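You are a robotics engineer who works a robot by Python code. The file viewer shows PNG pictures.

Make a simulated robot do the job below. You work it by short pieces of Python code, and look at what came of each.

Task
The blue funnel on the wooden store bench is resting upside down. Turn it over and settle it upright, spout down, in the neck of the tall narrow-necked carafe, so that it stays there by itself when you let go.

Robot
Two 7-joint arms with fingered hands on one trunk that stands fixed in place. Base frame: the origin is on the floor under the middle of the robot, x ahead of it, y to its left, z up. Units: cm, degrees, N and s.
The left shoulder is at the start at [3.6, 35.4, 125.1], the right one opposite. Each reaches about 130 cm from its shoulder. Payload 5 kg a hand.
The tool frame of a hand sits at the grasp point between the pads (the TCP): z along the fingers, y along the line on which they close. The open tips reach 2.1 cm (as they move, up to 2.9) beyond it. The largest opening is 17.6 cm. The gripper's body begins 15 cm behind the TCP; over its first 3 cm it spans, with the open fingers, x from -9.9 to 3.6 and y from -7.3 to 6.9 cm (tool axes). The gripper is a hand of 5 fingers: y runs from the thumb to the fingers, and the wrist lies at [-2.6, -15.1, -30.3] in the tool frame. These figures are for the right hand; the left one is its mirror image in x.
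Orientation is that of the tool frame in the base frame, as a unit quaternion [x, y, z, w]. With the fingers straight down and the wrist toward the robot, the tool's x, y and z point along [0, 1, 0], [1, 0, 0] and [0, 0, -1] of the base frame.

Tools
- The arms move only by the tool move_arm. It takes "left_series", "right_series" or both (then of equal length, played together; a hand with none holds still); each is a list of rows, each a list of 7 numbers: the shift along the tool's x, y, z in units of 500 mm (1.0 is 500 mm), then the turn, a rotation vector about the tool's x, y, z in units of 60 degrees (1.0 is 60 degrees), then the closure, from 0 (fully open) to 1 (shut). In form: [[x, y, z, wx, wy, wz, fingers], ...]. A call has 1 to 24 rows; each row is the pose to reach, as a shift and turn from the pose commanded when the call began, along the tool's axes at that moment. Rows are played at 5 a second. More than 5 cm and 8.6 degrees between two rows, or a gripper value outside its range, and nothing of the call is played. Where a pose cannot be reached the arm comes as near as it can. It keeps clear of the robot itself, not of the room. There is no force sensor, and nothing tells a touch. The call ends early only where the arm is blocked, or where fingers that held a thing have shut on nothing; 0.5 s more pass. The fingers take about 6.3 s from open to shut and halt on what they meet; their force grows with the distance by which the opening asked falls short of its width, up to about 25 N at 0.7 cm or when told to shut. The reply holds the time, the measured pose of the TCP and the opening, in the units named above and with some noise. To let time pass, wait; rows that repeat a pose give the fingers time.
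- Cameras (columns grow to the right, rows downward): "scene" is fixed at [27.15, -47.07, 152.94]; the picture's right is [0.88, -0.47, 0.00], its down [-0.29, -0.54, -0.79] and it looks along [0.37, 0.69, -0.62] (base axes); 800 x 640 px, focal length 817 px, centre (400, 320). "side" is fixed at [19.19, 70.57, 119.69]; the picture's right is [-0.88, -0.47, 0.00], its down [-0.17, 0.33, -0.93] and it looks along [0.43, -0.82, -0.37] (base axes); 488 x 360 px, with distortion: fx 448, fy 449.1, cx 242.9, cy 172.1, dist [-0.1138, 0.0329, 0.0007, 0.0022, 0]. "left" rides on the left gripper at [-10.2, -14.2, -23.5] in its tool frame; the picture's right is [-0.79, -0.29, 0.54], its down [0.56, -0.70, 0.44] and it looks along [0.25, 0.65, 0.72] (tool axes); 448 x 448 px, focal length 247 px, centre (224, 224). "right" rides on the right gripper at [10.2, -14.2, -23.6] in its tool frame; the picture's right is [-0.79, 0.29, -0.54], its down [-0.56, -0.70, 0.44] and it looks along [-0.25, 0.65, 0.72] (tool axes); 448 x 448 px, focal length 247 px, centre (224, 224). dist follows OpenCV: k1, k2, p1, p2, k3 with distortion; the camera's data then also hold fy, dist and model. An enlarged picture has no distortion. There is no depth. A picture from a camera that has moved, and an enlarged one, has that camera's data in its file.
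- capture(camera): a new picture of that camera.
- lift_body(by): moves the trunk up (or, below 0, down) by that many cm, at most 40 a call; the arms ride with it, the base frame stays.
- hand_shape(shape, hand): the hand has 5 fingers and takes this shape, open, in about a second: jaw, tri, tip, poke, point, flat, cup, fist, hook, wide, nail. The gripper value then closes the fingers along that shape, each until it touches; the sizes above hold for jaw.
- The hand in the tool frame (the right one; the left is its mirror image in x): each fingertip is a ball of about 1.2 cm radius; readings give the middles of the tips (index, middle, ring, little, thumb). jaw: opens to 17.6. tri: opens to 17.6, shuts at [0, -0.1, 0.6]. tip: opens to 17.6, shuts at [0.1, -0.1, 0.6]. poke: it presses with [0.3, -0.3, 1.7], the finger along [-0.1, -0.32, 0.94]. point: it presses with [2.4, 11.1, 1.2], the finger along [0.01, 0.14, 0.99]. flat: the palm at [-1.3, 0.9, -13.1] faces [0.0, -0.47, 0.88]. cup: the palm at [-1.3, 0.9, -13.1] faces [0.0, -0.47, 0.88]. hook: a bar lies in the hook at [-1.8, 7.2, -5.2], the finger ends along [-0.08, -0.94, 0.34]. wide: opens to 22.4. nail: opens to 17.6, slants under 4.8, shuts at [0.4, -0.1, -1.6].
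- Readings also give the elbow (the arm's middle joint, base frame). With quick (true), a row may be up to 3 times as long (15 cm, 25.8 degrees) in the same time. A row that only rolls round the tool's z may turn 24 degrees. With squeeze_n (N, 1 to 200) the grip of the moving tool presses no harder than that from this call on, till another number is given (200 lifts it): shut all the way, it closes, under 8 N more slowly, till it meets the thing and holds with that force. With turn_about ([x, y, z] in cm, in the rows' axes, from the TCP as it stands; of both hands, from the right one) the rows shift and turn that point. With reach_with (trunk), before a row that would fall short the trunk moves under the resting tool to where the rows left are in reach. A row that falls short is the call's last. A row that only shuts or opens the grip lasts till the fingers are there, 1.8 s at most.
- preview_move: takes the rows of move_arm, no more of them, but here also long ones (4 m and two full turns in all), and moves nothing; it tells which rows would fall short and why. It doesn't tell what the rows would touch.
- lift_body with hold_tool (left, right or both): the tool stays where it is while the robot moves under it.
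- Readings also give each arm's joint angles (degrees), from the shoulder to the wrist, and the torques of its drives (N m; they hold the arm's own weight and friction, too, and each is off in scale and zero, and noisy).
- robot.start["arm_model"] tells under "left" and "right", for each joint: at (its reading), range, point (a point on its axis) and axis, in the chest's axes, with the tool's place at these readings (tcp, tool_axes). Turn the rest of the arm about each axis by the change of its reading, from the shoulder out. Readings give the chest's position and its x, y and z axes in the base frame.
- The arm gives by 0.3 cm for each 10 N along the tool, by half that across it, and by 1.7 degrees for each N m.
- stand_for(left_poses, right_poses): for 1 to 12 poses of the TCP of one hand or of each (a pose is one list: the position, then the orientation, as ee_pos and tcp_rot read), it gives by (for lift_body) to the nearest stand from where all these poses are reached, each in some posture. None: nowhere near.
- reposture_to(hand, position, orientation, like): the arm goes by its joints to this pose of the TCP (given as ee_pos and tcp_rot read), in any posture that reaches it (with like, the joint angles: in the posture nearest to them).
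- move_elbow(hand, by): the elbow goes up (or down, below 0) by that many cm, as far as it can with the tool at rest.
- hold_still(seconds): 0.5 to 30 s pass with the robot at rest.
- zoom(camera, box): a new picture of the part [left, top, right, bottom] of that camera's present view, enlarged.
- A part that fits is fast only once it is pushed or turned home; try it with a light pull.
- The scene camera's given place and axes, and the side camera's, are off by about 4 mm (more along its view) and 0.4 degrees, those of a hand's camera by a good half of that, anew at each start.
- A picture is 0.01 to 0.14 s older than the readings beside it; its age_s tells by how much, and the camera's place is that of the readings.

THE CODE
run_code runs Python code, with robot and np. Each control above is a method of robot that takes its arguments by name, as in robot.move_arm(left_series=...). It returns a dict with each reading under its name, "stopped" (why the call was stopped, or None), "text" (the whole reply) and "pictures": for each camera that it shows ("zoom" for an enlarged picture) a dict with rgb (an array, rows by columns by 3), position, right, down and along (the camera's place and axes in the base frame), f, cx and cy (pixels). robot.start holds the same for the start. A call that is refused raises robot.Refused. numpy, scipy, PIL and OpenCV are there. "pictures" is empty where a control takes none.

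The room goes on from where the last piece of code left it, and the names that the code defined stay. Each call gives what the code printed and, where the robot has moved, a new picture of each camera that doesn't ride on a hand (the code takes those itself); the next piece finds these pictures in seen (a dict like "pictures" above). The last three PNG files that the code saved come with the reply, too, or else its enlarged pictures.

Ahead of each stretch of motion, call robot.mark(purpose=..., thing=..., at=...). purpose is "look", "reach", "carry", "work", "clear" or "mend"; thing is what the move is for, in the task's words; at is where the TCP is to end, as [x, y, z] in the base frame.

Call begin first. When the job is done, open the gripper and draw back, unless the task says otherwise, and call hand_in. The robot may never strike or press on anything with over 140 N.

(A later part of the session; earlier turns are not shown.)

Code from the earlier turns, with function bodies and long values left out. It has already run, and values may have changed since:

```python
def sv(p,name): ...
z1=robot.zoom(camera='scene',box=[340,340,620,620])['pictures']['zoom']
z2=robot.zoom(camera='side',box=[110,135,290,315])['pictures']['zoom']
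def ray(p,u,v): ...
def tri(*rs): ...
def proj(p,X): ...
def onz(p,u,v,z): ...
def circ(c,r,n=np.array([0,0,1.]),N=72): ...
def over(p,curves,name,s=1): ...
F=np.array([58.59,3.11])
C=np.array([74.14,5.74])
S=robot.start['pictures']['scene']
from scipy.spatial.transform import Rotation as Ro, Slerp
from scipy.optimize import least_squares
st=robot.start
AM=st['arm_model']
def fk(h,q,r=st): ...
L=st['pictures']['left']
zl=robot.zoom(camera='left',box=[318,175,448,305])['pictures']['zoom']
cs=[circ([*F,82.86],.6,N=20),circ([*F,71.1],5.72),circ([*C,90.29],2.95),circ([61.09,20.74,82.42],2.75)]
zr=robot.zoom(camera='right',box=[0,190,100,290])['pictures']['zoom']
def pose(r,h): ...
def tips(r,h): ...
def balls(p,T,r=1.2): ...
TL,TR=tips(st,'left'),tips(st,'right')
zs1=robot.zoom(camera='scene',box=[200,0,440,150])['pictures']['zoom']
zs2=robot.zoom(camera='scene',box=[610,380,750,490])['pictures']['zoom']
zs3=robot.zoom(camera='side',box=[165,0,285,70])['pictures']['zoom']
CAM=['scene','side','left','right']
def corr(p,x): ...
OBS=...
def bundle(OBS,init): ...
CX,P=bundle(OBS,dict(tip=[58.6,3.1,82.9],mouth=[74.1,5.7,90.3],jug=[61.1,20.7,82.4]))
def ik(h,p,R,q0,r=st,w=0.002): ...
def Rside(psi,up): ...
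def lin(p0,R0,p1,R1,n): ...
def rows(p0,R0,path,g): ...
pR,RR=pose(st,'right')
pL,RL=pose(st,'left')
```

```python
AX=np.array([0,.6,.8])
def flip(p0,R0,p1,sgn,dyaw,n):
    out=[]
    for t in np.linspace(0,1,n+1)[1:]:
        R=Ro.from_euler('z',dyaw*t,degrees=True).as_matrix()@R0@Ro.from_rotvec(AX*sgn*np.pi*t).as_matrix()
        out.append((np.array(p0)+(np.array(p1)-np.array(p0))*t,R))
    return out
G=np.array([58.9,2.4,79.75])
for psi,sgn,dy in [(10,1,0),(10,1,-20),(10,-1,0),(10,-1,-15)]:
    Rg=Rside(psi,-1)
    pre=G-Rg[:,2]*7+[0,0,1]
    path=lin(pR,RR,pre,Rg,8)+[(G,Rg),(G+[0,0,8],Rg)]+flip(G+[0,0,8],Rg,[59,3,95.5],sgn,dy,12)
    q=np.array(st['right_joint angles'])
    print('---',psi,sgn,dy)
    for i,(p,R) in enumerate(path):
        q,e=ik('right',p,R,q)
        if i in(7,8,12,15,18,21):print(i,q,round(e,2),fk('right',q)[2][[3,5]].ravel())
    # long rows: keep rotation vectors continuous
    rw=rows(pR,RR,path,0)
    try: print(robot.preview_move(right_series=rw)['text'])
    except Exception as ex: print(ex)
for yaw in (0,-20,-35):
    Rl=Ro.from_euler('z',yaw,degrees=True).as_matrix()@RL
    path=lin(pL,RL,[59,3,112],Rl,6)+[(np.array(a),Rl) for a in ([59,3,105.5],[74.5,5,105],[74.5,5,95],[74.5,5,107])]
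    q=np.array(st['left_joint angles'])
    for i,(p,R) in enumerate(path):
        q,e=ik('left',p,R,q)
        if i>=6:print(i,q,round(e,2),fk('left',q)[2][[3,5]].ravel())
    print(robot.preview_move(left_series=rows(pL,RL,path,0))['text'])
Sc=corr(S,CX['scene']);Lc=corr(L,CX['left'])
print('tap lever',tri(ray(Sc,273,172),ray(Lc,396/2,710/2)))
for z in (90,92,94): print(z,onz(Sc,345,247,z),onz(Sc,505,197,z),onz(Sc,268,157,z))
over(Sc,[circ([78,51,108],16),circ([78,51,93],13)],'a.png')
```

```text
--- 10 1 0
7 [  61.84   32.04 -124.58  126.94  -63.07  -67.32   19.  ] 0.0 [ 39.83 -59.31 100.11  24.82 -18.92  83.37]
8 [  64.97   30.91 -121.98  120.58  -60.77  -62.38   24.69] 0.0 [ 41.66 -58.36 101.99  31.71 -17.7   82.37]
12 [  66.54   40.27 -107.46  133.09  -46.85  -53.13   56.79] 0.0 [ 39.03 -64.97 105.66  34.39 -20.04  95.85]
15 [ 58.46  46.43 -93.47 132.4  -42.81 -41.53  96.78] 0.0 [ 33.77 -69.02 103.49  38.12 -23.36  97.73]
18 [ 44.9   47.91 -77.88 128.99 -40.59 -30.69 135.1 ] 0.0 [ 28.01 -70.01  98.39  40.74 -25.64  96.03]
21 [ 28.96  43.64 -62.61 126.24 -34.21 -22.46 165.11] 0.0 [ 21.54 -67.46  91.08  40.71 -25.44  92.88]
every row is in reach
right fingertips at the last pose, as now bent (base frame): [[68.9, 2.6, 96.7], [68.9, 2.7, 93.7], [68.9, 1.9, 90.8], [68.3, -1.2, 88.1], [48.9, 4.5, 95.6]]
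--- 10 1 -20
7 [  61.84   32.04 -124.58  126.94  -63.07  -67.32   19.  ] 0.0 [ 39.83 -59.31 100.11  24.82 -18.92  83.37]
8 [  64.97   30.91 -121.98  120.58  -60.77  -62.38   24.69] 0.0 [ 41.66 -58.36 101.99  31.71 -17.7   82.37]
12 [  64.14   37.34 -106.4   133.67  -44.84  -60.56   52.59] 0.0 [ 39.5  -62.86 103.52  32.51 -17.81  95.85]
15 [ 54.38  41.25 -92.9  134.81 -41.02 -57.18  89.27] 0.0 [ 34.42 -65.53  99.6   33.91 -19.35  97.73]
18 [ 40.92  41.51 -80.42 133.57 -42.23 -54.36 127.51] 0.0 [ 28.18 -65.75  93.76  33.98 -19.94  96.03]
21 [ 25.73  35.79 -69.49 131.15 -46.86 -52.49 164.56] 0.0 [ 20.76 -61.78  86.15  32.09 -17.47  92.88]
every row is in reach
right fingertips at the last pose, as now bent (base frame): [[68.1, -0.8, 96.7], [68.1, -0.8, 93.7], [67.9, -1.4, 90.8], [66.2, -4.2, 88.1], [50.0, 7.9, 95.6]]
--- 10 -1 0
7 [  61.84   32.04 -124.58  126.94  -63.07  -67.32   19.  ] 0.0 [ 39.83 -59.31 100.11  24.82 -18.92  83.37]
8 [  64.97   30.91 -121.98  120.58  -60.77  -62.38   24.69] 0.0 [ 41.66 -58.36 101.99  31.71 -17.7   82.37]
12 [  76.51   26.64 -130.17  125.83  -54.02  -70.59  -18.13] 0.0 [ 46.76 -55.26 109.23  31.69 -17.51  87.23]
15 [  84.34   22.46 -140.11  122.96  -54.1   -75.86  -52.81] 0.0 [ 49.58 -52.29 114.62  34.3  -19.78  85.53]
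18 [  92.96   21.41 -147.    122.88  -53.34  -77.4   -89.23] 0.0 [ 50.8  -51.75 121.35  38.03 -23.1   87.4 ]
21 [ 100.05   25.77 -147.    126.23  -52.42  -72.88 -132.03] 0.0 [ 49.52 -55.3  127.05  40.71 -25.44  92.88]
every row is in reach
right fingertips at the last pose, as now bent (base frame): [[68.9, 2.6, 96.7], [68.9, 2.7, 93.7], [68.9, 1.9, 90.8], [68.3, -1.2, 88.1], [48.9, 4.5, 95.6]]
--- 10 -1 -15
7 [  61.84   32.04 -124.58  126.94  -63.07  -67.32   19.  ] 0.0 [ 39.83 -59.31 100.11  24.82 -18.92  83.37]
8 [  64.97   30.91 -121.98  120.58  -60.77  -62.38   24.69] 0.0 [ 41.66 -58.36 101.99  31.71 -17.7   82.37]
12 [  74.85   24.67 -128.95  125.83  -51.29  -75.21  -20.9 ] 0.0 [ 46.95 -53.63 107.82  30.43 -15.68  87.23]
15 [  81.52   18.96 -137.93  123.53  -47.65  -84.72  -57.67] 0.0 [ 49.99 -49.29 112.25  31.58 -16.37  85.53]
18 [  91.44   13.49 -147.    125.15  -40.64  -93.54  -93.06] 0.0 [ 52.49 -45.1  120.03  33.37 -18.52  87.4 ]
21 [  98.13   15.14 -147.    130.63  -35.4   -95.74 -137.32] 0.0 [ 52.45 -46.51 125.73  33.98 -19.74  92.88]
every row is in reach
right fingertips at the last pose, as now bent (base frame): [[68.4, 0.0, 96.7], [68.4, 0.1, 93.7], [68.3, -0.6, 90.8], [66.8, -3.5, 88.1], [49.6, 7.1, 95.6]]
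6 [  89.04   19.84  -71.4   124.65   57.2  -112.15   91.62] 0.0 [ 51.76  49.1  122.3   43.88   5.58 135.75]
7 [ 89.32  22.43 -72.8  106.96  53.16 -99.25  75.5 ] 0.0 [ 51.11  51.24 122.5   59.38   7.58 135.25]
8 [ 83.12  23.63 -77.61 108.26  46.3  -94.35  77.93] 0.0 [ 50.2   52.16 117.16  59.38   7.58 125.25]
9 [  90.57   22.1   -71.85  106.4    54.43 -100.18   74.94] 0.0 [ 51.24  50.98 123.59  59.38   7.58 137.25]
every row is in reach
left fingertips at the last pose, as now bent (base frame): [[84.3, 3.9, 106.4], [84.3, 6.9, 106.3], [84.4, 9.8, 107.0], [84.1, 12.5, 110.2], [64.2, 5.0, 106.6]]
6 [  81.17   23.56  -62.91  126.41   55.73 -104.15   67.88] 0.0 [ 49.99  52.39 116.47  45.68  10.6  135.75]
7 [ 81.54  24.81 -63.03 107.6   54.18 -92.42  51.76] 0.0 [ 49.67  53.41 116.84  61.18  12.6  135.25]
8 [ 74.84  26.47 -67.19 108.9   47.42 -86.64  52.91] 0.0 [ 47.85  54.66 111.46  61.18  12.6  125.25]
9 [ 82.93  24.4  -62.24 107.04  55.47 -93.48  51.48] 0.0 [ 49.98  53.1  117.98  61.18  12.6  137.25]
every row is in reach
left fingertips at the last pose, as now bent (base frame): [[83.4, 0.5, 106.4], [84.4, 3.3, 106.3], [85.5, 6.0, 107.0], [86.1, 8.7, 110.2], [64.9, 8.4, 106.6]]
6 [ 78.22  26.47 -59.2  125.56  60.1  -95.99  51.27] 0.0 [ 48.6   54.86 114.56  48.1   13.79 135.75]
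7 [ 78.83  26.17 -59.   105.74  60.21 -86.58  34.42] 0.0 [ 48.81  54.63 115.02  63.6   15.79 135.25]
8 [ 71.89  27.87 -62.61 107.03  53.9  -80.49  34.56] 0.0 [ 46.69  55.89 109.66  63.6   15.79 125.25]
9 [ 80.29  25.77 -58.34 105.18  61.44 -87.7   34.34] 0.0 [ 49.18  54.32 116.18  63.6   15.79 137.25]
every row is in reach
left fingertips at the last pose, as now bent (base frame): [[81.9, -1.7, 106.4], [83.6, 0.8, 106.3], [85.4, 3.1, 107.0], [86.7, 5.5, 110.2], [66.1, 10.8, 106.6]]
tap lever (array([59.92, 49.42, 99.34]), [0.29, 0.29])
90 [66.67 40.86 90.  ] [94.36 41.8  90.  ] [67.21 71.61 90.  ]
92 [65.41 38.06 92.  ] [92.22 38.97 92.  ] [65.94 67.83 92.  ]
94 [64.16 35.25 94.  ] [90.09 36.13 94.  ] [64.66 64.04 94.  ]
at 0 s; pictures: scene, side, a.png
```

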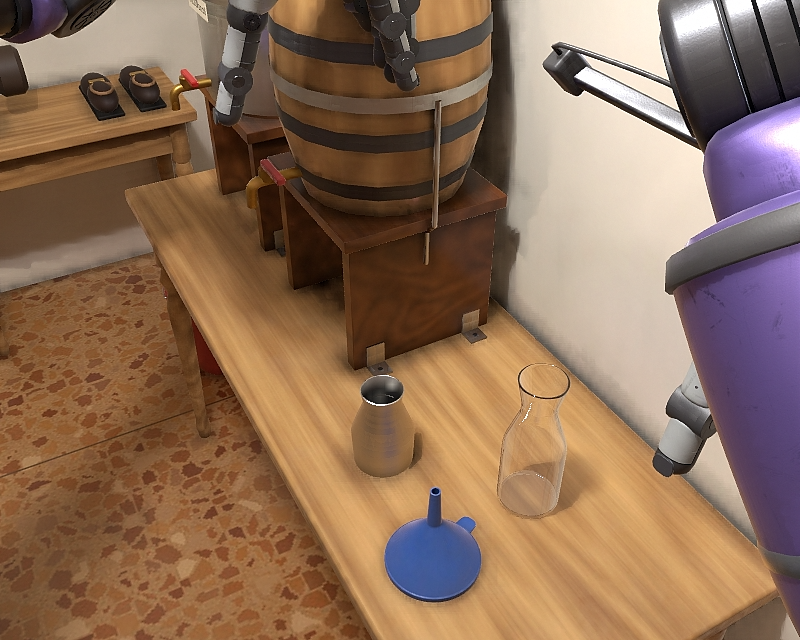

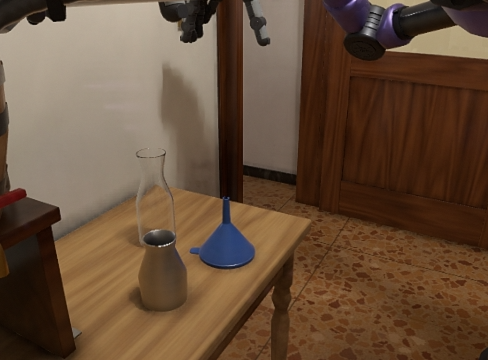

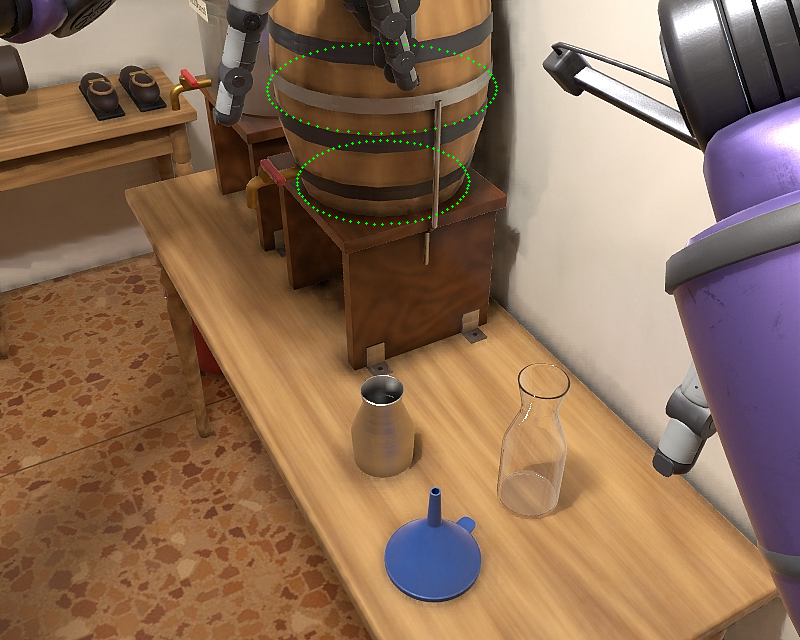

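```python
from math import comb
ZT=70.2
TIP=P['tip'].copy();MO=P['mouth'].copy();JUG=P['jug'].copy()
def ease(n,a=.25,b=.3):
    t=(np.arange(n)+.5)/n
    v=np.minimum(1,np.minimum(t/a if a else 1,(1-t)/b if b else 1));v=np.broadcast_to(v,(n,))
    s=np.cumsum(v);return s/s[-1]
def bez(Ps,t):
    Ps=np.array(Ps,float);n=len(Ps)-1;return sum(comb(n,i)*t**i*(1-t)**(n-i)*Ps[i] for i in range(n+1))
def curve(Ps,R0,R1,n,a=.25,b=.3):
    s=Slerp([0,1],Ro.from_matrix([R0,R1]));return [(bez(Ps,t),s(min(1,t)).as_matrix()) for t in ease(n,a,b)]
def dcyl(X,c,r,ztop):
    a=np.linalg.norm(X[:,:2]-c[:2],axis=1)-r;b=X[:,2]-ztop
    return np.where((a>0)|(b>0),np.hypot(np.maximum(a,0),np.maximum(b,0)),np.maximum(a,b))
def dbox(X,lo,hi):
    d=np.maximum(np.array(lo)-X,X-np.array(hi));return np.linalg.norm(np.maximum(d,0),axis=1)+np.minimum(d.max(1),0)
def handpts(h,g):
    o=17.6*(1-g)/2;pts=[]
    for z in np.linspace(-22.6,2.9,14):
        w=np.clip((z+10)/12.9,0,1)
        for y in np.linspace(-9.1*(1-w)-(o+2.8)*w,11*(1-w)+(o+3)*w,9):
            for x in np.linspace(-10.1,4.2*(1-w)+2.5*w,7): pts.append([x,y,z,0])
    pts+=[[10.2,-14.2,-23.6,3.5],[-2.6,-15.1,-30.3,8]]
    pts=np.array(pts)
    if h=='left':pts[:,0]*=-1
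    return pts
def clear(h,path,g):
    g=np.broadcast_to(g,len(path));out=[]
    for (p,R),gi in zip(path,g):
        H=handpts(h,gi);X=H[:,:3]@R.T+p;r=H[:,3]
        out.append([(d-r).min() for d in (dbox(X,[48.2,-20,0],[94,111,ZT]),dcyl(X,MO,4,MO[2]),dcyl(X,JUG,4.5,JUG[2]),dcyl(X,TIP,1,TIP[2]),dcyl(X,TIP,4,74.5),dcyl(X,np.array([78,51]),17,135),93-X[:,0])])
    return np.array(out)
Rg=Rside(10,-1)
G=np.array([TIP[0],TIP[1],TIP[2]-2.8])-Rg[:,2]*0.3
pre=G-Rg[:,2]*5.5+[0,0,.4]
path=curve([pR,pR+[-9,7,-5],pre-Rg[:,2]*2+[0,-1,9],pre],RR,Rg,24)
g=np.linspace(0,.68,25)[1:]
print('bench carafe jug spout cone barrel wall');print(clear('right',path,g)[::2],clear('right',path,g)[-1])
rw=rows(pR,RR,path,g)
print(np.linalg.norm(np.diff(np.array(rw)[:,3:6],axis=0),axis=1).max()*60,np.linalg.norm(np.diff(np.array(rw)[:,:3],axis=0),axis=1).max()*50)
print(robot.preview_move(right_series=rw)['text'])
```

```text
bench carafe jug spout cone barrel wall
[[36.94 26.96 43.29 32.56 37.43 45.31  8.42]
 [35.67 25.89 42.44 31.47 36.23 45.19  9.35]
 [33.04 23.4  40.38 29.14 33.65 44.79 11.02]
 [29.1  19.02 36.46 25.46 29.73 39.24 13.83]
 [24.99 14.15 30.95 20.87 25.41 35.78 17.38]
 [21.03 10.29 24.5  15.67 20.85 34.3  21.38]
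 [17.35  8.99 18.38 10.25 16.33 33.37 25.56]
 [14.04 10.38 13.23  5.43 12.07 32.9  29.67]
 [11.17 12.16  9.8   2.18  8.28 31.9  33.41]
 [ 8.92 13.8   8.95  2.12  5.53 31.52 35.57]
 [ 7.13 14.47  9.01  2.04  3.94 31.58 35.77]
 [ 6.26 14.66  9.28  1.92  3.13 31.85 35.88]] [ 6.16 14.68  9.46  1.9   3.01 32.03 35.93]
7.236774328958199 3.00383496388195
right hand would fall short: row 11, 12, 13 (row 11: joint 4 at its end (1 is at the shoulder); short by 1.6 cm and 4.0 degrees; another posture of the arm reaches the last pose; with reach_with the robot looks for a place from which the rows are in reach)
right fingertips at the last pose, as now bent (base frame): [[51.9, 11.4, 79.1], [52.0, 11.4, 82.1], [51.3, 11.4, 85.0], [48.2, 10.5, 87.7], [55.3, -8.4, 80.2]]
at 0 s; pictures: scene, side
```

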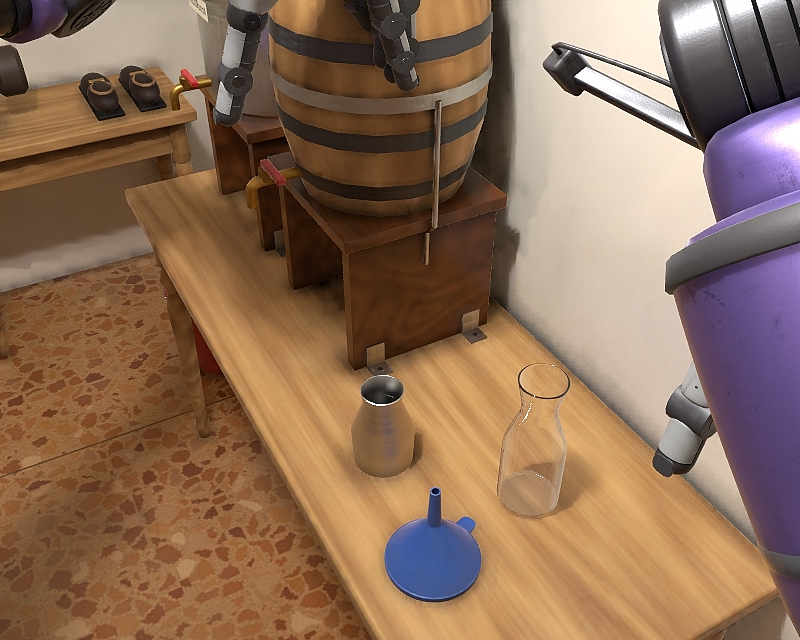

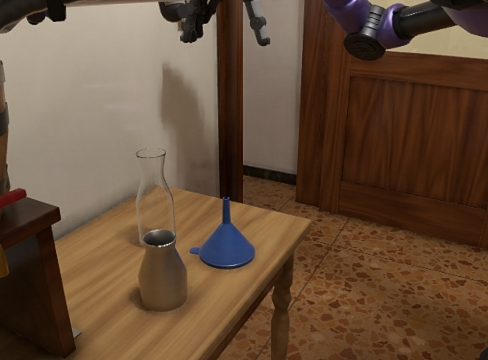

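```python
for Ps in ([pR,pre],[pR,pR+[-6,7,-11],pre-Rg[:,2]*0+[0,-2,5],pre],[pR,pR+[-5,7,-12],pre+[1,-3,4],pre]):
    path=curve(Ps,RR,Rg,24)
    q=np.array(st['right_joint angles']);Q=[]
    for p,R in path: q,e=ik('right',p,R,q);Q.append(q)
    print(clear('right',path,g).min(0),np.max(Q,0),np.min(Q,0))
    print(robot.preview_move(right_series=rows(pR,RR,path,g))['text'])
```

```text
[ 6.16  6.07  9.2  -0.37  3.01 31.76  8.39] [ 70.83  34.32 -41.43 141.58  45.14 -65.67  53.17] [  60.26   29.36 -123.29  116.07  -63.12 -114.52   19.94]
every row is in reach
right fingertips at the last pose, as now bent (base frame): [[51.9, 11.4, 79.1], [52.0, 11.4, 82.1], [51.3, 11.4, 85.0], [48.2, 10.5, 87.7], [55.3, -8.4, 80.2]]
[ 6.16  6.07  8.85  0.73  3.01 31.4   8.38] [ 70.82  32.04 -41.43 141.24  45.13 -70.74  53.16] [  60.92   28.71 -129.07  116.07  -61.69 -114.5    22.79]
every row is in reach
right fingertips at the last pose, as now bent (base frame): [[51.9, 11.4, 79.1], [52.0, 11.4, 82.1], [51.3, 11.4, 85.0], [48.2, 10.5, 87.7], [55.3, -8.4, 80.2]]
[ 6.16  5.52  8.94  0.16  3.01 31.5   8.36] [ 70.81  32.45 -41.44 140.41  45.12 -68.9   53.15] [  59.49   29.37 -127.02  116.05  -62.24 -114.47   21.74]
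every row is in reach
right fingertips at the last pose, as now bent (base frame): [[51.9, 11.4, 79.1], [52.0, 11.4, 82.1], [51.3, 11.4, 85.0], [48.2, 10.5, 87.7], [55.3, -8.4, 80.2]]
at 0 s; pictures: scene, side
```

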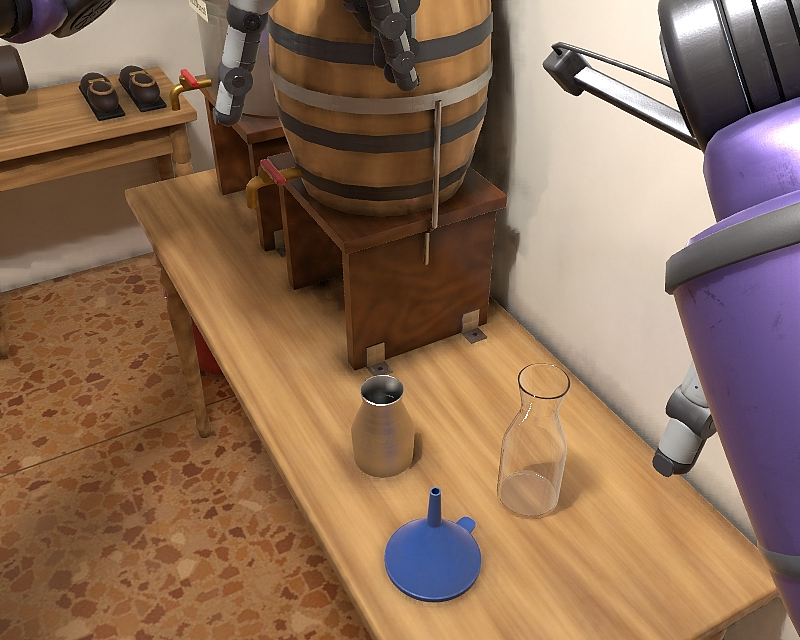

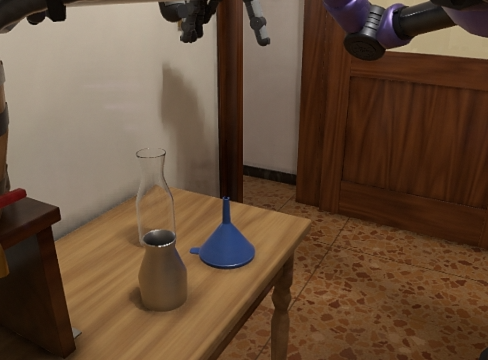

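```python
from scipy.optimize import minimize
pre=G-Rg[:,2]*6.2+[0,0,.6]
SH=np.array([3.66,-35.4,125.1]);W=np.array([-2.6,-15.1,-30.3])
wd=lambda path:min(np.linalg.norm(p+R@W-SH) for p,R in path)
d0=wd(curve([pR,G-Rg[:,2]*5.5+[0,0,.4]],RR,Rg,24));print(d0)
def mk(x): return curve([pR,pR+(pre-pR)/3+x[:3],pR+(pre-pR)*2/3+x[3:],pre],RR,Rg,24)
def cost(x):
    path=mk(x);c=clear('right',path,g).min(0)
    return (x**2).sum()*.01+20*max(0,d0-wd(path))**2+20*max(0,2.5-c[3])**2+5*max(0,6-c[1])**2
o=minimize(cost,np.array([0,0,0,-3,0,0.]),method='Powell',options=dict(maxfev=400))
path=mk(o.x);print(o.x,wd(path),clear('right',path,g).min(0))
print(robot.preview_move(right_series=rows(pR,RR,path,g))['text'])
```

```text
38.696065388440495
[ 0.32  1.87 -1.36 -9.02  9.45 -0.05] 38.679499800923146 [ 6.43  7.06  8.52  2.48  3.35 30.98  8.39]
every row is in reach
right fingertips at the last pose, as now bent (base frame): [[51.2, 11.3, 79.3], [51.3, 11.3, 82.3], [50.6, 11.3, 85.2], [47.5, 10.4, 87.9], [54.6, -8.5, 80.4]]
at 0 s; pictures: scene, side
```

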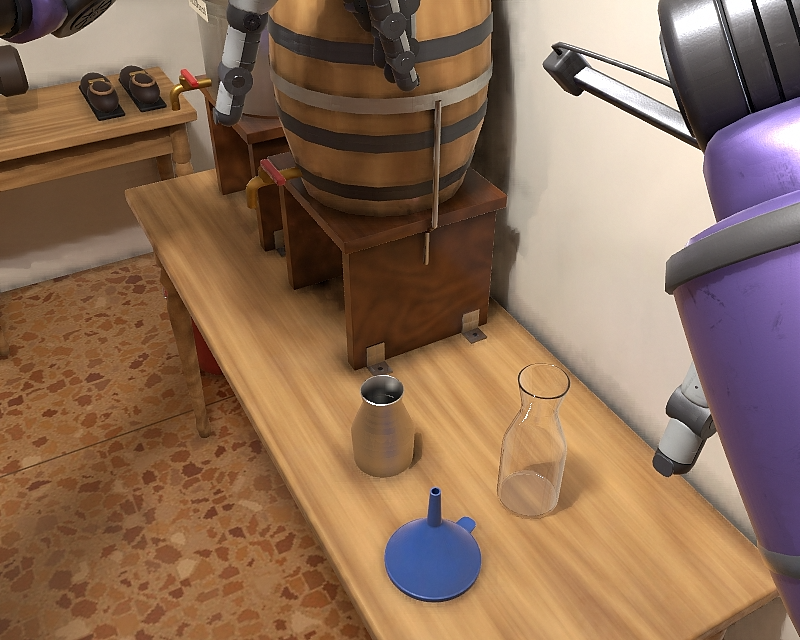

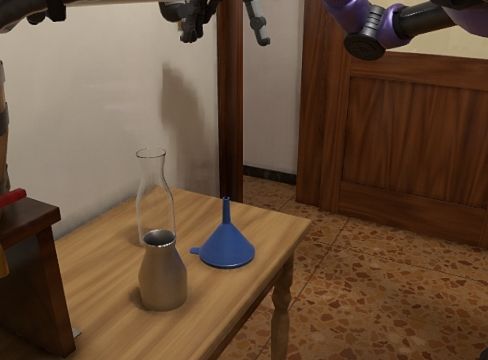

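```python
robot.mark(purpose='reach',thing='blue funnel',at=[float(v) for v in G])
r=robot.move_arm(right_series=rows(pR,RR,path,g))
print(r['text']);print(pre)
cmdR=(pre.copy(),Rg.copy())
hr=robot.capture(camera='right')['pictures']['right']
def box(p,X,w,W=None):
    u,v=proj(p,X);H,Wd=p['rgb'].shape[:2]
    return [int(max(0,u-w)),int(max(0,v-w)),int(min(Wd,u+w)),int(min(H,v+w))]
def fun(T,n=np.array([0,0,1.])):
    T=np.array(T);return [circ(T,.6,n,20),circ(T-n*5.15,.85,n,20),circ(T-n*11.75,5.72,n),circ(T-n*12.35,5.72,n)]
zr1=robot.zoom(camera='right',box=box(hr,TIP-[0,0,4],70))['pictures']['zoom']
over(corr(zr1,CX['right']),fun(TIP)+balls(zr1,tips(r,'right'))+[circ(MO,2.95)],'a.png',2)
zs=robot.zoom(camera='scene',box=[310,460,500,620])['pictures']['zoom']
over(corr(zs,CX['scene']),fun(TIP)+balls(zs,tips(r,'right')),'b.png')
zd=robot.zoom(camera='side',box=[190,175,310,275])['pictures']['zoom']
over(corr(zd,CX['side']),fun(TIP)+balls(zd,tips(r,'right')),'c.png',2)
```

```text
clock: 6.0
left_ee_pos: [59.45, 29.46, 118.34]
left_tcp_rot: [0.707, 0.707, 0.001, 0.0]
left_opening: 17.57
left_shape: jaw
left_fingertips: [[-1.13, 10.01, 0.58], [1.85, 10.07, 0.69], [4.82, 10.04, -0.01], [7.42, 9.87, -3.11], [0.05, -10.12, 0.41]]
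left_joint angles: [86.2, 46.6, -43.9, 132.2, 73.0, -116.1, 69.3]
left_joint torques: [49.18, 2.84, 24.37, -6.9, -4.64, 1.93, 0.25]
left_elbow: [39.65, 69.89, 123.13]
right_ee_pos: [52.3, 1.35, 80.39]
right_tcp_rot: [-0.062, 0.706, 0.062, 0.703]
right_opening: 5.48
right_shape: jaw
right_fingertips: [[1.08, 4.06, 0.71], [-1.9, 4.16, 0.68], [-4.78, 4.21, -0.03], [-7.43, 4.54, -2.07], [0.06, -4.24, 0.44]]
right_joint angles: [62.2, 31.2, -125.8, 127.3, -63.6, -68.9, 18.6]
right_joint torques: [34.08, -1.8, 13.98, 25.11, -6.32, -3.01, 1.02]
right_elbow: [40.11, -58.76, 100.09]
right joints allow a turn about the tool's z of: [180.0, -130.0]
trunk travel left (down, up): [-41.0, 39.1]
chest position: [3.45, 0.05, 125.18]
chest axes: [[0.9969, -0.0003, -0.079], [0.0003, 1.0, -0.0001], [0.079, 0.0, 0.9969]]
[52.55  1.3  80.35]
at 6 s; pictures: scene, side, a.png, b.png, c.png
```

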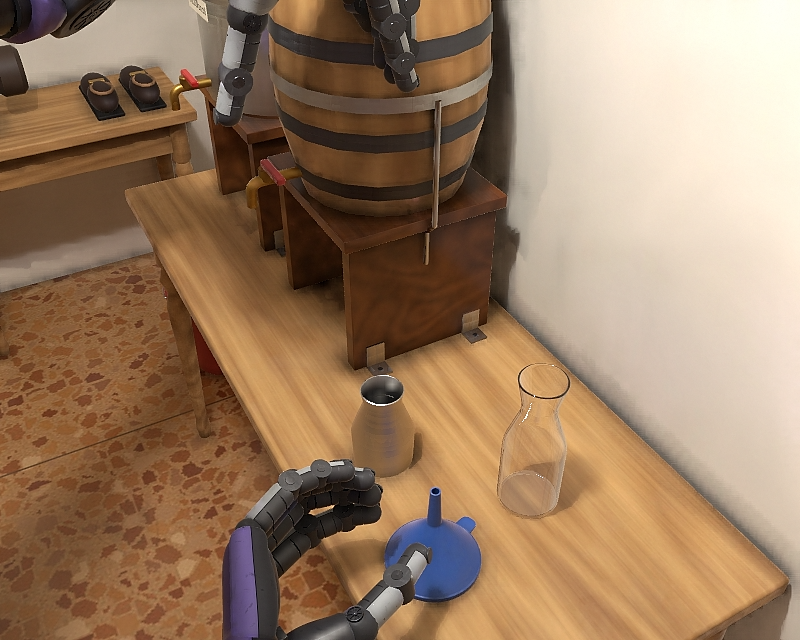

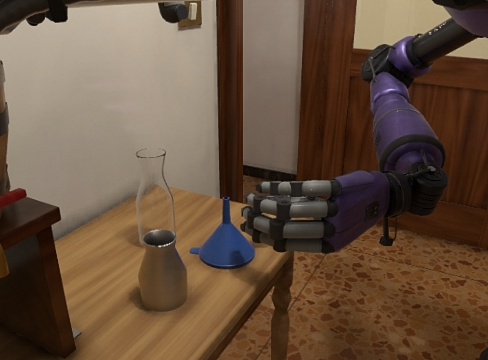

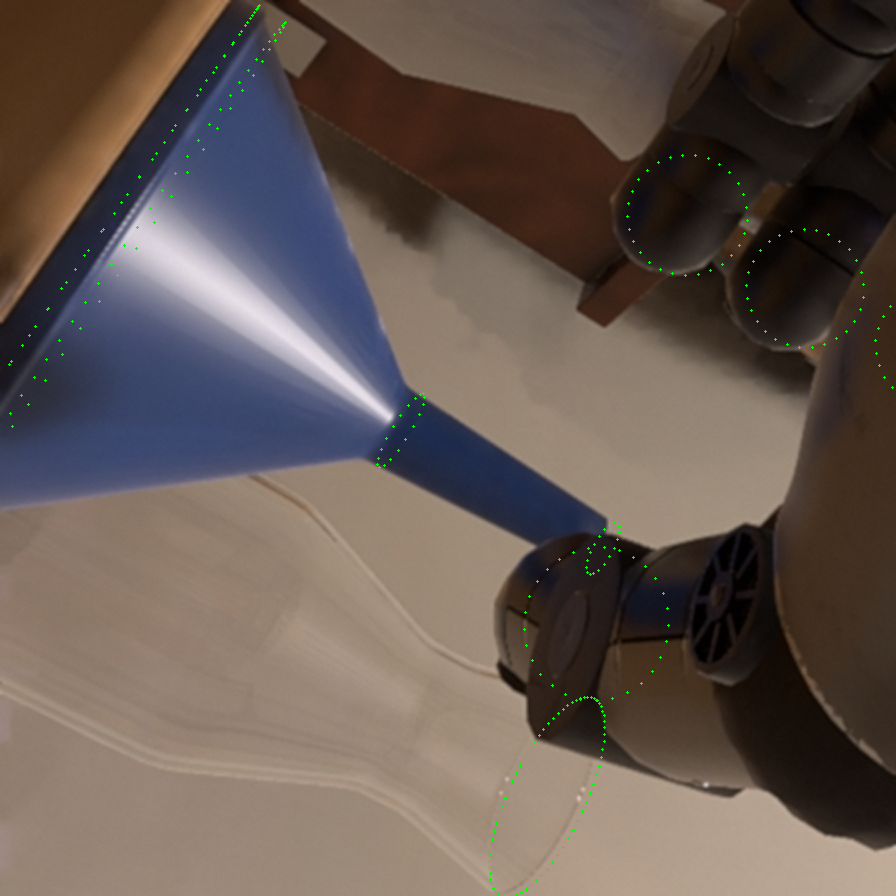

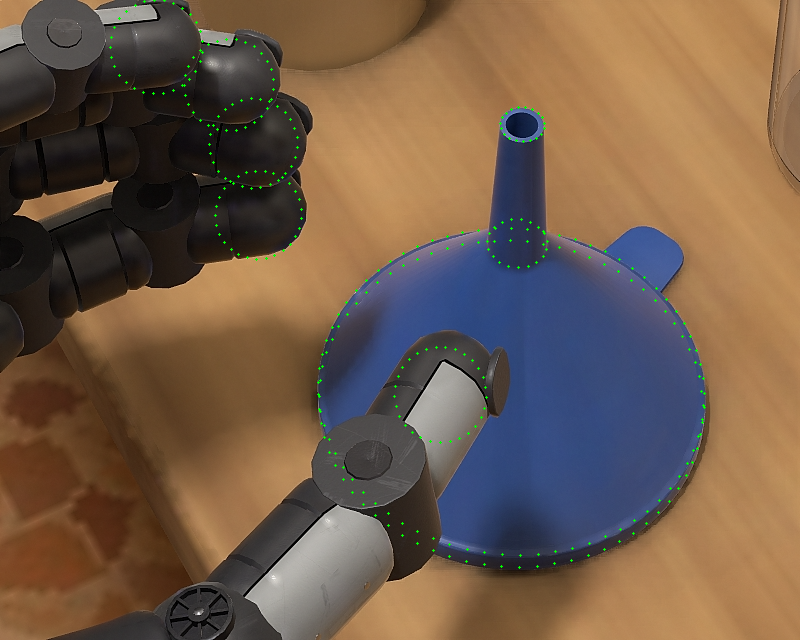

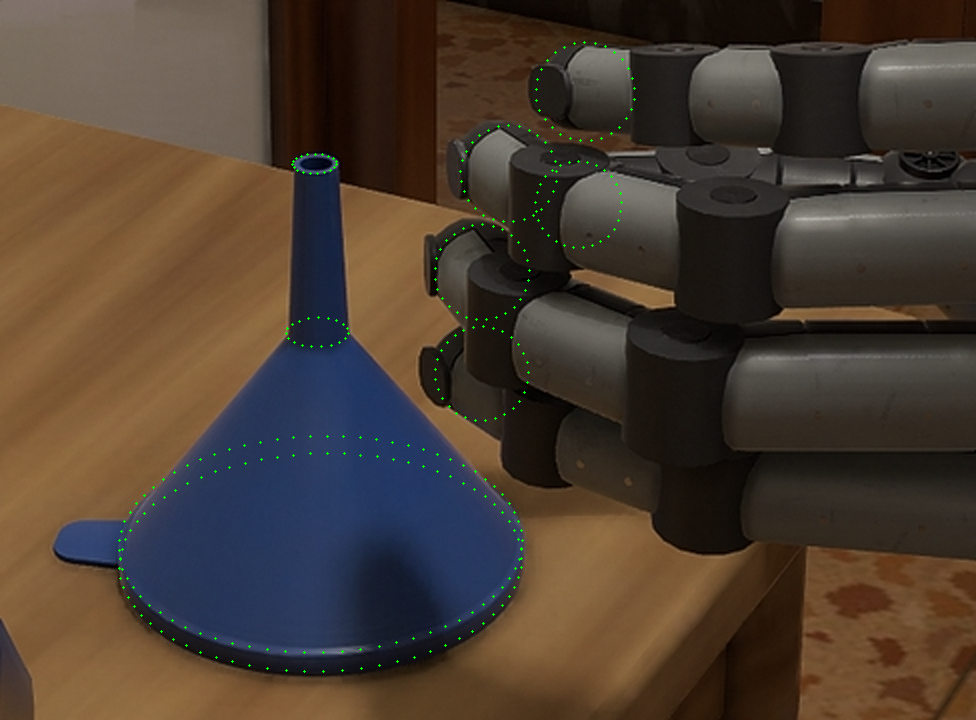

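```python
def meas(h,n=8):
    ps=[];Rs=[]
    sx=1 if h=='right' else -1
    p0,R0=pose(st,h);c=st['pictures'][h]
    Bt=R0.T@np.array([c['right'],c['down'],c['along']]).T;ct=R0.T@(c['position']-p0)
    for i in range(n):
        c=robot.capture(camera=h)['pictures'][h]
        R=Ro.from_matrix(np.array([c['right'],c['down'],c['along']]).T@Bt.T).as_matrix()
        Rs.append(R);ps.append(c['position']-R@ct)
    print(ct,np.std(ps,0))
    return np.mean(ps,0),Ro.from_matrix(Rs).mean().as_matrix()
print(robot.capture(camera='right')['text'])
print(meas('right'))
```

```text
taken
[ 10.16 -14.1  -23.71] [0. 0. 0.]
(array([52.56,  1.09, 80.35]), array([[-0.  , -0.17,  0.98],
       [ 0.  ,  0.98,  0.17],
       [-1.  ,  0.  , -0.  ]]))
at 6 s; pictures: none, as the robot has not moved
```

```python
cmdR=(np.array([52.4,1.25,80.39]),Rg.copy())
G=np.array([58.44,2.44,79.7])
path=curve([cmdR[0],G],Rg,Rg,7,a=.3,b=.5)
gg=list(np.linspace(.68,.82,8)[1:])+[1]
path.append(path[-1])
robot.mark(purpose='reach',thing='blue funnel',at=[float(v) for v in G])
r=robot.move_arm(right_series=rows(*cmdR,path,gg),squeeze_n=12)
cmdR=(G.copy(),Rg.copy())
print(r['text'])
zr1=robot.zoom(camera='right',box=[130,180,290,340])['pictures']['zoom']
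over(corr(zr1,CX['right']),fun(TIP)+balls(zr1,tips(r,'right')),'a.png',2)
zs=robot.zoom(camera='scene',box=[340,470,500,610])['pictures']['zoom']
over(corr(zs,CX['scene']),fun(TIP),'b.png')
zd=robot.zoom(camera='side',box=[180,175,300,275])['pictures']['zoom']
over(corr(zd,CX['side']),fun(TIP),'c.png',2)
```

```text
clock: 9.6
left_ee_pos: [59.47, 29.45, 118.33]
left_tcp_rot: [0.707, 0.707, 0.001, 0.0]
left_opening: 17.57
left_shape: jaw
left_fingertips: [[-1.13, 10.01, 0.58], [1.85, 10.07, 0.69], [4.82, 10.04, -0.01], [7.42, 9.87, -3.11], [0.05, -10.12, 0.41]]
left_joint angles: [86.2, 46.6, -43.9, 132.2, 73.0, -116.1, 69.3]
left_joint torques: [48.38, 3.66, 24.95, -6.32, -4.38, 1.82, 0.08]
left_elbow: [39.65, 69.89, 123.13]
right_ee_pos: [58.43, 2.53, 79.69]
right_tcp_rot: [-0.062, 0.706, 0.062, 0.703]
right_opening: 1.26
right_shape: jaw
right_fingertips: [[1.0, 1.89, 0.7], [-1.87, 1.87, 0.77], [-4.71, 1.51, -0.04], [-7.52, 1.84, -2.21], [0.04, -1.88, 0.48]]
right_joint angles: [65.0, 30.5, -123.0, 122.1, -61.1, -64.4, 23.3]
right_joint torques: [38.48, -1.31, 16.84, 22.37, -5.91, -3.58, 0.97]
right_elbow: [41.96, -57.95, 102.35]
right joints allow a turn about the tool's z of: [170.0, -140.0]
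trunk travel left (down, up): [-41.0, 39.1]
chest position: [3.46, 0.04, 125.19]
chest axes: [[0.9969, -0.0002, -0.079], [0.0002, 1.0, -0.0001], [0.079, 0.0, 0.9969]]
at 10 s; pictures: scene, side, a.png, b.png, c.png
```

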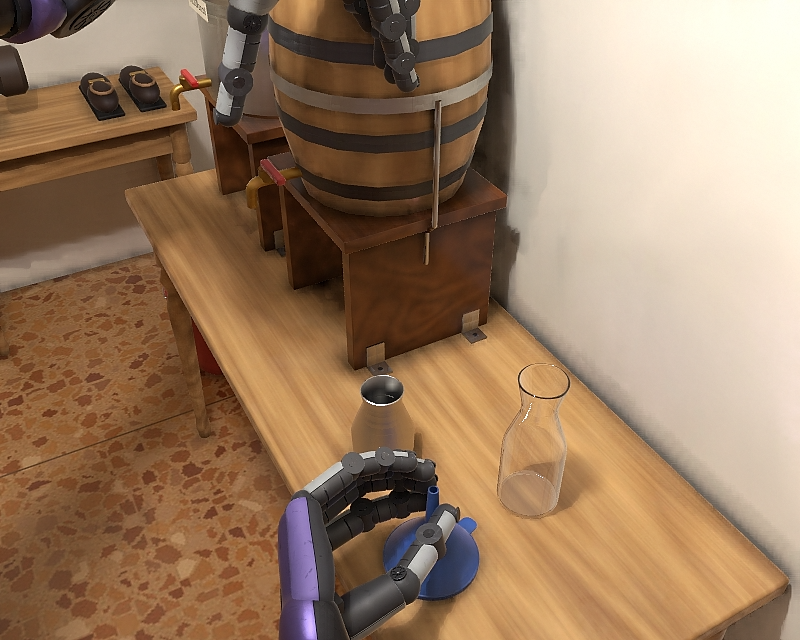

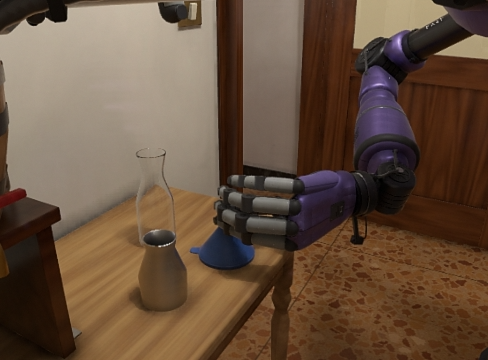

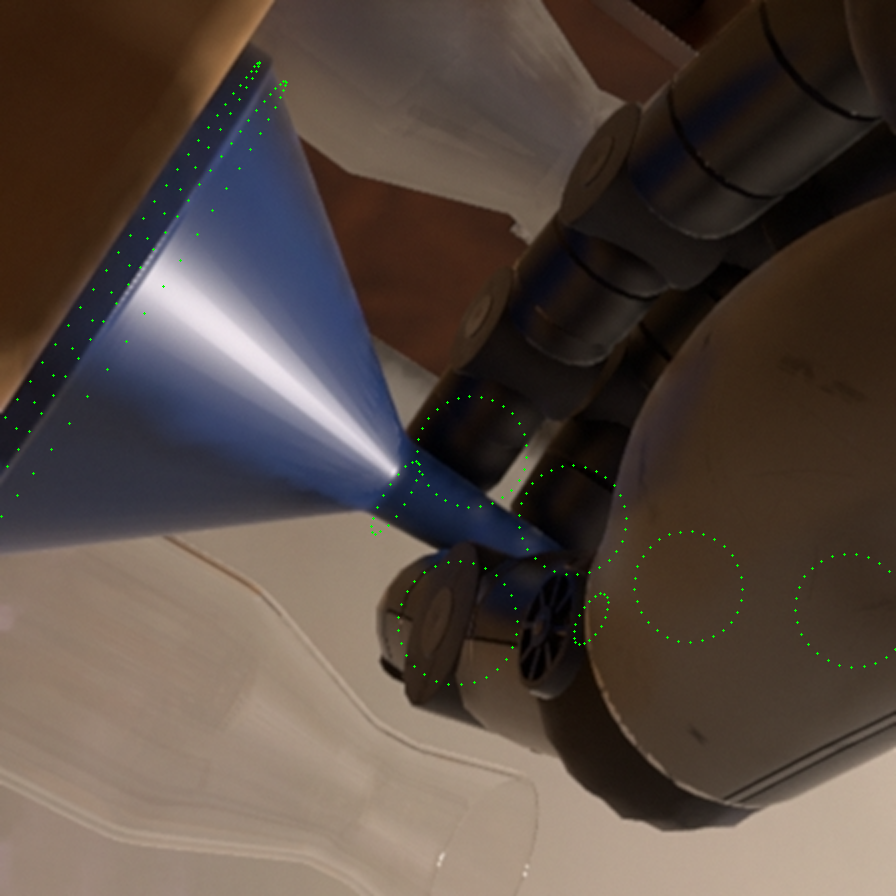

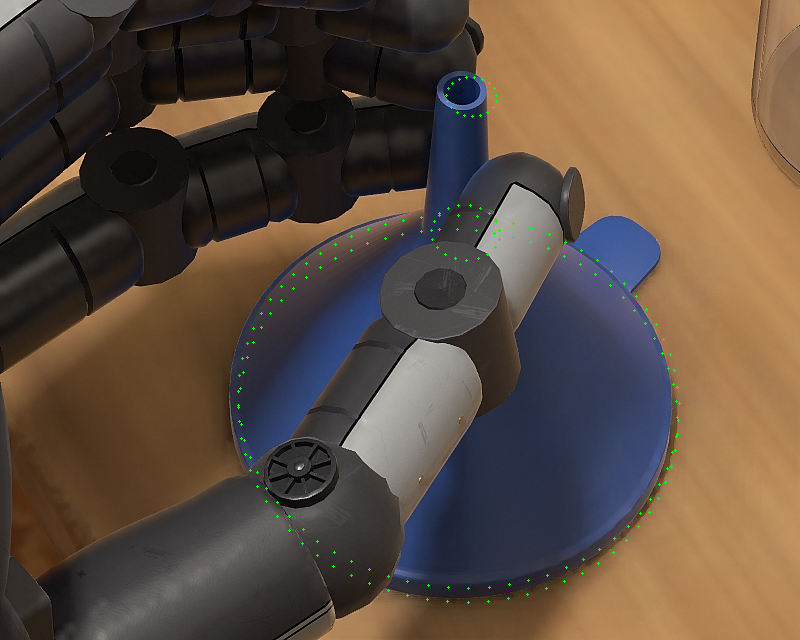

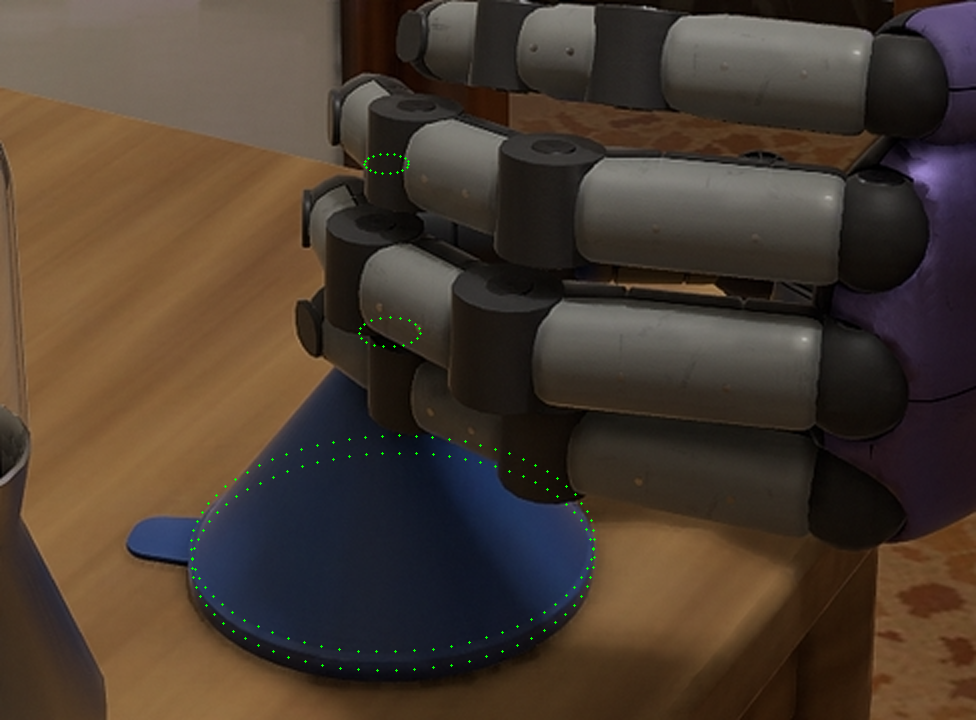

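```python
HO=np.array([60,3,95.5])
up=G+[0,0,7.5]
robot.mark(purpose='carry',thing='blue funnel',at=[float(v) for v in HO])
r=robot.move_arm(right_series=rows(*cmdR,curve([G,up],Rg,Rg,6,a=.6,b=.2),1))
cmdR=(up.copy(),Rg.copy())
print({k:r[k] for k in ('stopped','right_ee_pos','right_opening','right_fingertips','right_joint angles')})
zs=robot.zoom(camera='scene',box=[340,430,510,580])['pictures']['zoom']
over(corr(zs,CX['scene']),fun(TIP+[-.15,.2,7.5]),'b.png')
zd=robot.zoom(camera='side',box=[170,145,290,245])['pictures']['zoom']
over(corr(zd,CX['side']),fun(TIP+[-.15,.2,7.5]),'c.png',2)
fp=[]
for t in ease(24,.1,.12):
    fp.append((up+(HO-up)*t,Ro.from_euler('z',-18*t,degrees=True).as_matrix()@Rg@Ro.from_rotvec(AX*np.pi*t).as_matrix()))
print(fp[-1][1],clear('right',fp,.9).min(0))
cmdL=pose(r,'left')
Rl=Ro.from_euler('z',-30,degrees=True).as_matrix()@np.array([[0,1,0],[1,0,0],[0,0,-1.]])
hov=HO+[.2,.4,19]
lp=curve([cmdL[0],hov+[0,3,3],hov],cmdL[1],Rl,24,a=.5,b=.3)
gl=np.linspace(0,.16,25)[1:]
rr=rows(*cmdR,fp,1);print(np.array(rr)[-3:])
print(robot.preview_move(right_series=rr,left_series=rows(*cmdL,lp,gl))['text'])
```

```text
{'stopped': None, 'right_ee_pos': [58.62, 2.48, 87.37], 'right_opening': 1.32, 'right_fingertips': [[1.0, 1.89, 0.7], [-1.81, 1.72, 0.7], [-4.71, 1.51, -0.04], [-7.52, 1.84, -2.21], [0.04, -1.88, 0.48]], 'right_joint angles': [70.4, 31.9, -121.0, 130.6, -53.0, -65.1, 17.5]}
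[[-0.    0.91  0.41]
 [ 0.   -0.41  0.91]
 [ 1.    0.   -0.  ]] [ 9.36  4.98  8.67  0.65  8.4  29.49 23.86]
[[-0.16  0.01  0.03  0.02  1.37  2.56  1.  ]
 [-0.16  0.01  0.03  0.01  1.39  2.63  1.  ]
 [-0.17  0.01  0.03  0.    1.4   2.65  1.  ]]
every row is in reach
left fingertips at the last pose, as now bent (base frame): [[68.2, -2.6, 114.1], [69.7, 0.0, 114.0], [71.2, 2.5, 114.7], [72.3, 5.0, 117.9], [51.3, 8.4, 114.3]]
right fingertips at the last pose, as now bent (base frame): [[62.0, 2.9, 96.5], [61.9, 3.0, 93.6], [61.3, 2.5, 90.7], [60.8, 0.4, 88.0], [58.5, 4.3, 95.5]]
at 11 s; pictures: scene, side, b.png, c.png
```

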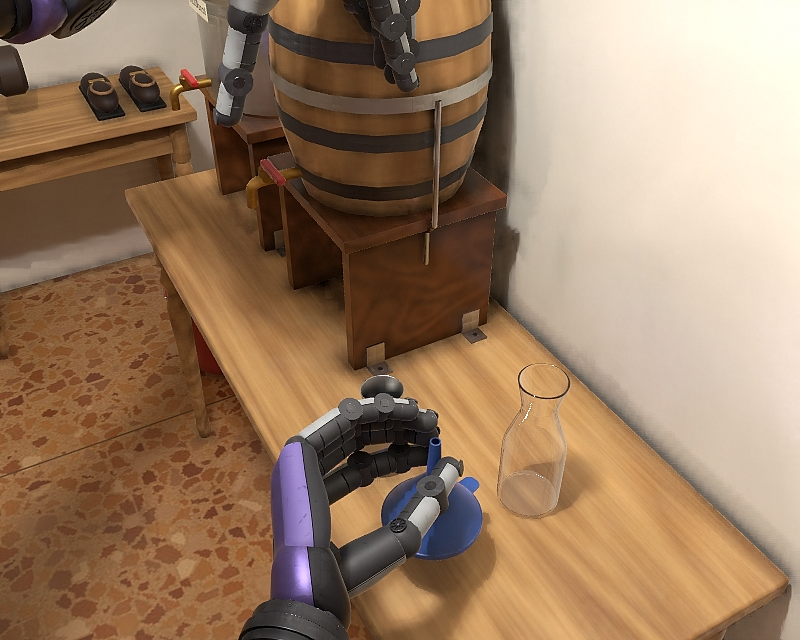

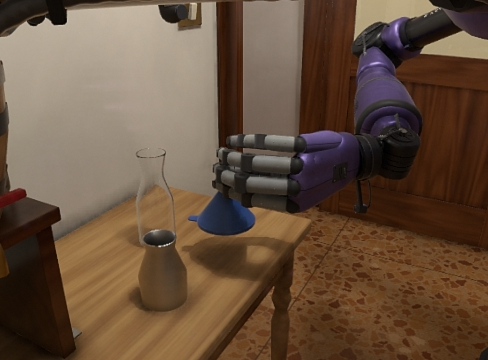

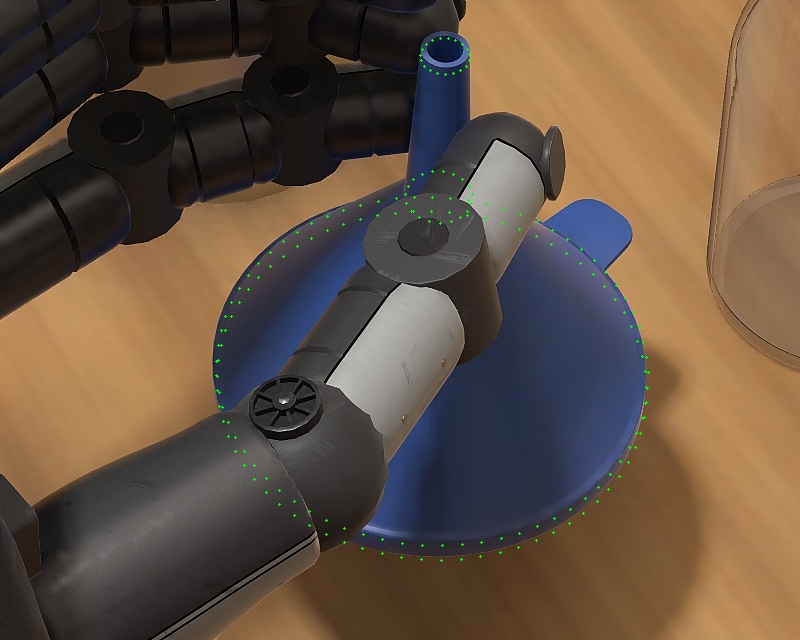

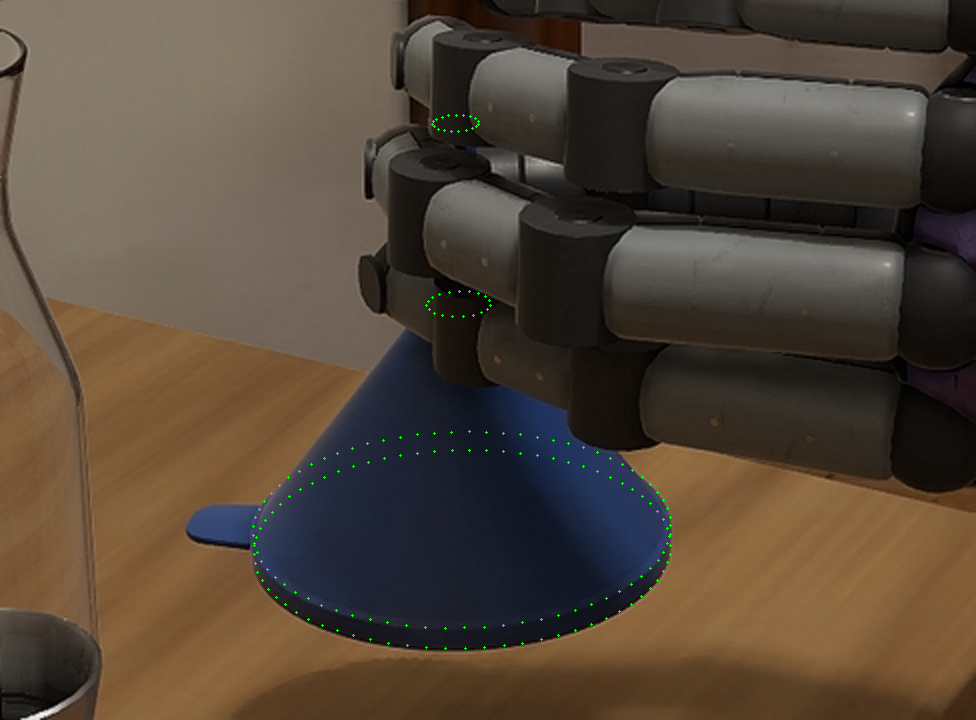

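```python
FP=(np.vstack(fun(TIP+[-.15,.2,7.5])+[TIP+[7.3,2.9,7.5-12.3]])-up)@Rg
print('funnel clearance',min(dcyl(FP@R.T+p,JUG,4.5,JUG[2]).min() for p,R in fp),min(dcyl(FP@R.T+p,MO,4,MO[2]).min() for p,R in fp),max((FP@R.T+p)[:,2].max() for p,R in fp))
stp=np.linalg.norm(np.diff(np.array(rr)[:,3:6],axis=0),axis=1).max()*60;print(stp)
assert stp<8.6 and min(dcyl(FP@R.T+p,JUG,4.5,JUG[2]).min() for p,R in fp)>2.5 and min(dcyl(FP@R.T+p,MO,4,MO[2]).min() for p,R in fp)>2.5
robot.mark(purpose='work',thing='blue funnel',at=[float(v) for v in HO])
r=robot.hand_shape(shape='tri',hand='left');print(r['left_fingertips'])
r=robot.move_arm(right_series=rr,left_series=rows(*cmdL,lp,gl))
print(r['text'])
cmdR=fp[-1];cmdL=lp[-1]
```

```text
funnel clearance 2.9433951479400764 4.468525766249286 105.41888946413005
8.570647649236534
[[-1.5, 9.99, 0.62], [1.47, 9.96, 0.7], [4.43, -1.34, -8.97], [6.44, -1.48, -9.92], [0.05, -10.12, 0.41]]
clock: 18.1
left_ee_pos: [59.93, 3.36, 114.81]
left_tcp_rot: [0.866, 0.5, 0.001, 0.002]
left_opening: 14.97
left_shape: tri
left_fingertips: [[-1.48, 8.56, 0.67], [1.51, 8.76, 0.68], [4.24, -1.4, -9.58], [6.41, -1.4, -10.83], [-0.07, -8.76, 0.46]]
left_joint angles: [99.6, 29.6, -68.8, 123.4, 73.5, -90.5, 61.9]
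left_joint torques: [55.5, -0.61, 31.39, -7.38, -4.51, 2.52, 0.05]
left_elbow: [48.33, 56.89, 130.99]
right_ee_pos: [60.11, 3.14, 95.6]
right_tcp_rot: [0.594, 0.382, 0.595, -0.384]
right_opening: 1.24
right_shape: jaw
right_fingertips: [[1.0, 1.89, 0.7], [-1.98, 1.84, 0.63], [-4.71, 1.51, -0.04], [-7.52, 1.84, -2.21], [0.04, -1.88, 0.48]]
right_joint angles: [19.6, 34.3, -62.0, 131.5, -44.7, -45.7, 158.9]
right_joint torques: [30.21, 0.72, 9.28, 31.94, -5.18, 2.64, -0.17]
right_elbow: [16.88, -60.78, 84.25]
left joints allow a turn about the tool's z of: [210.0, -150.0]
right joints allow a turn about the tool's z of: [120.0, -30.0]
trunk travel left (down, up): [-41.0, 39.1]
chest position: [3.39, 0.05, 125.26]
chest axes: [[0.9969, 0.0, -0.0789], [0.0, 1.0, 0.0], [0.0789, 0.0, 0.9969]]
at 18 s; pictures: scene, side
```

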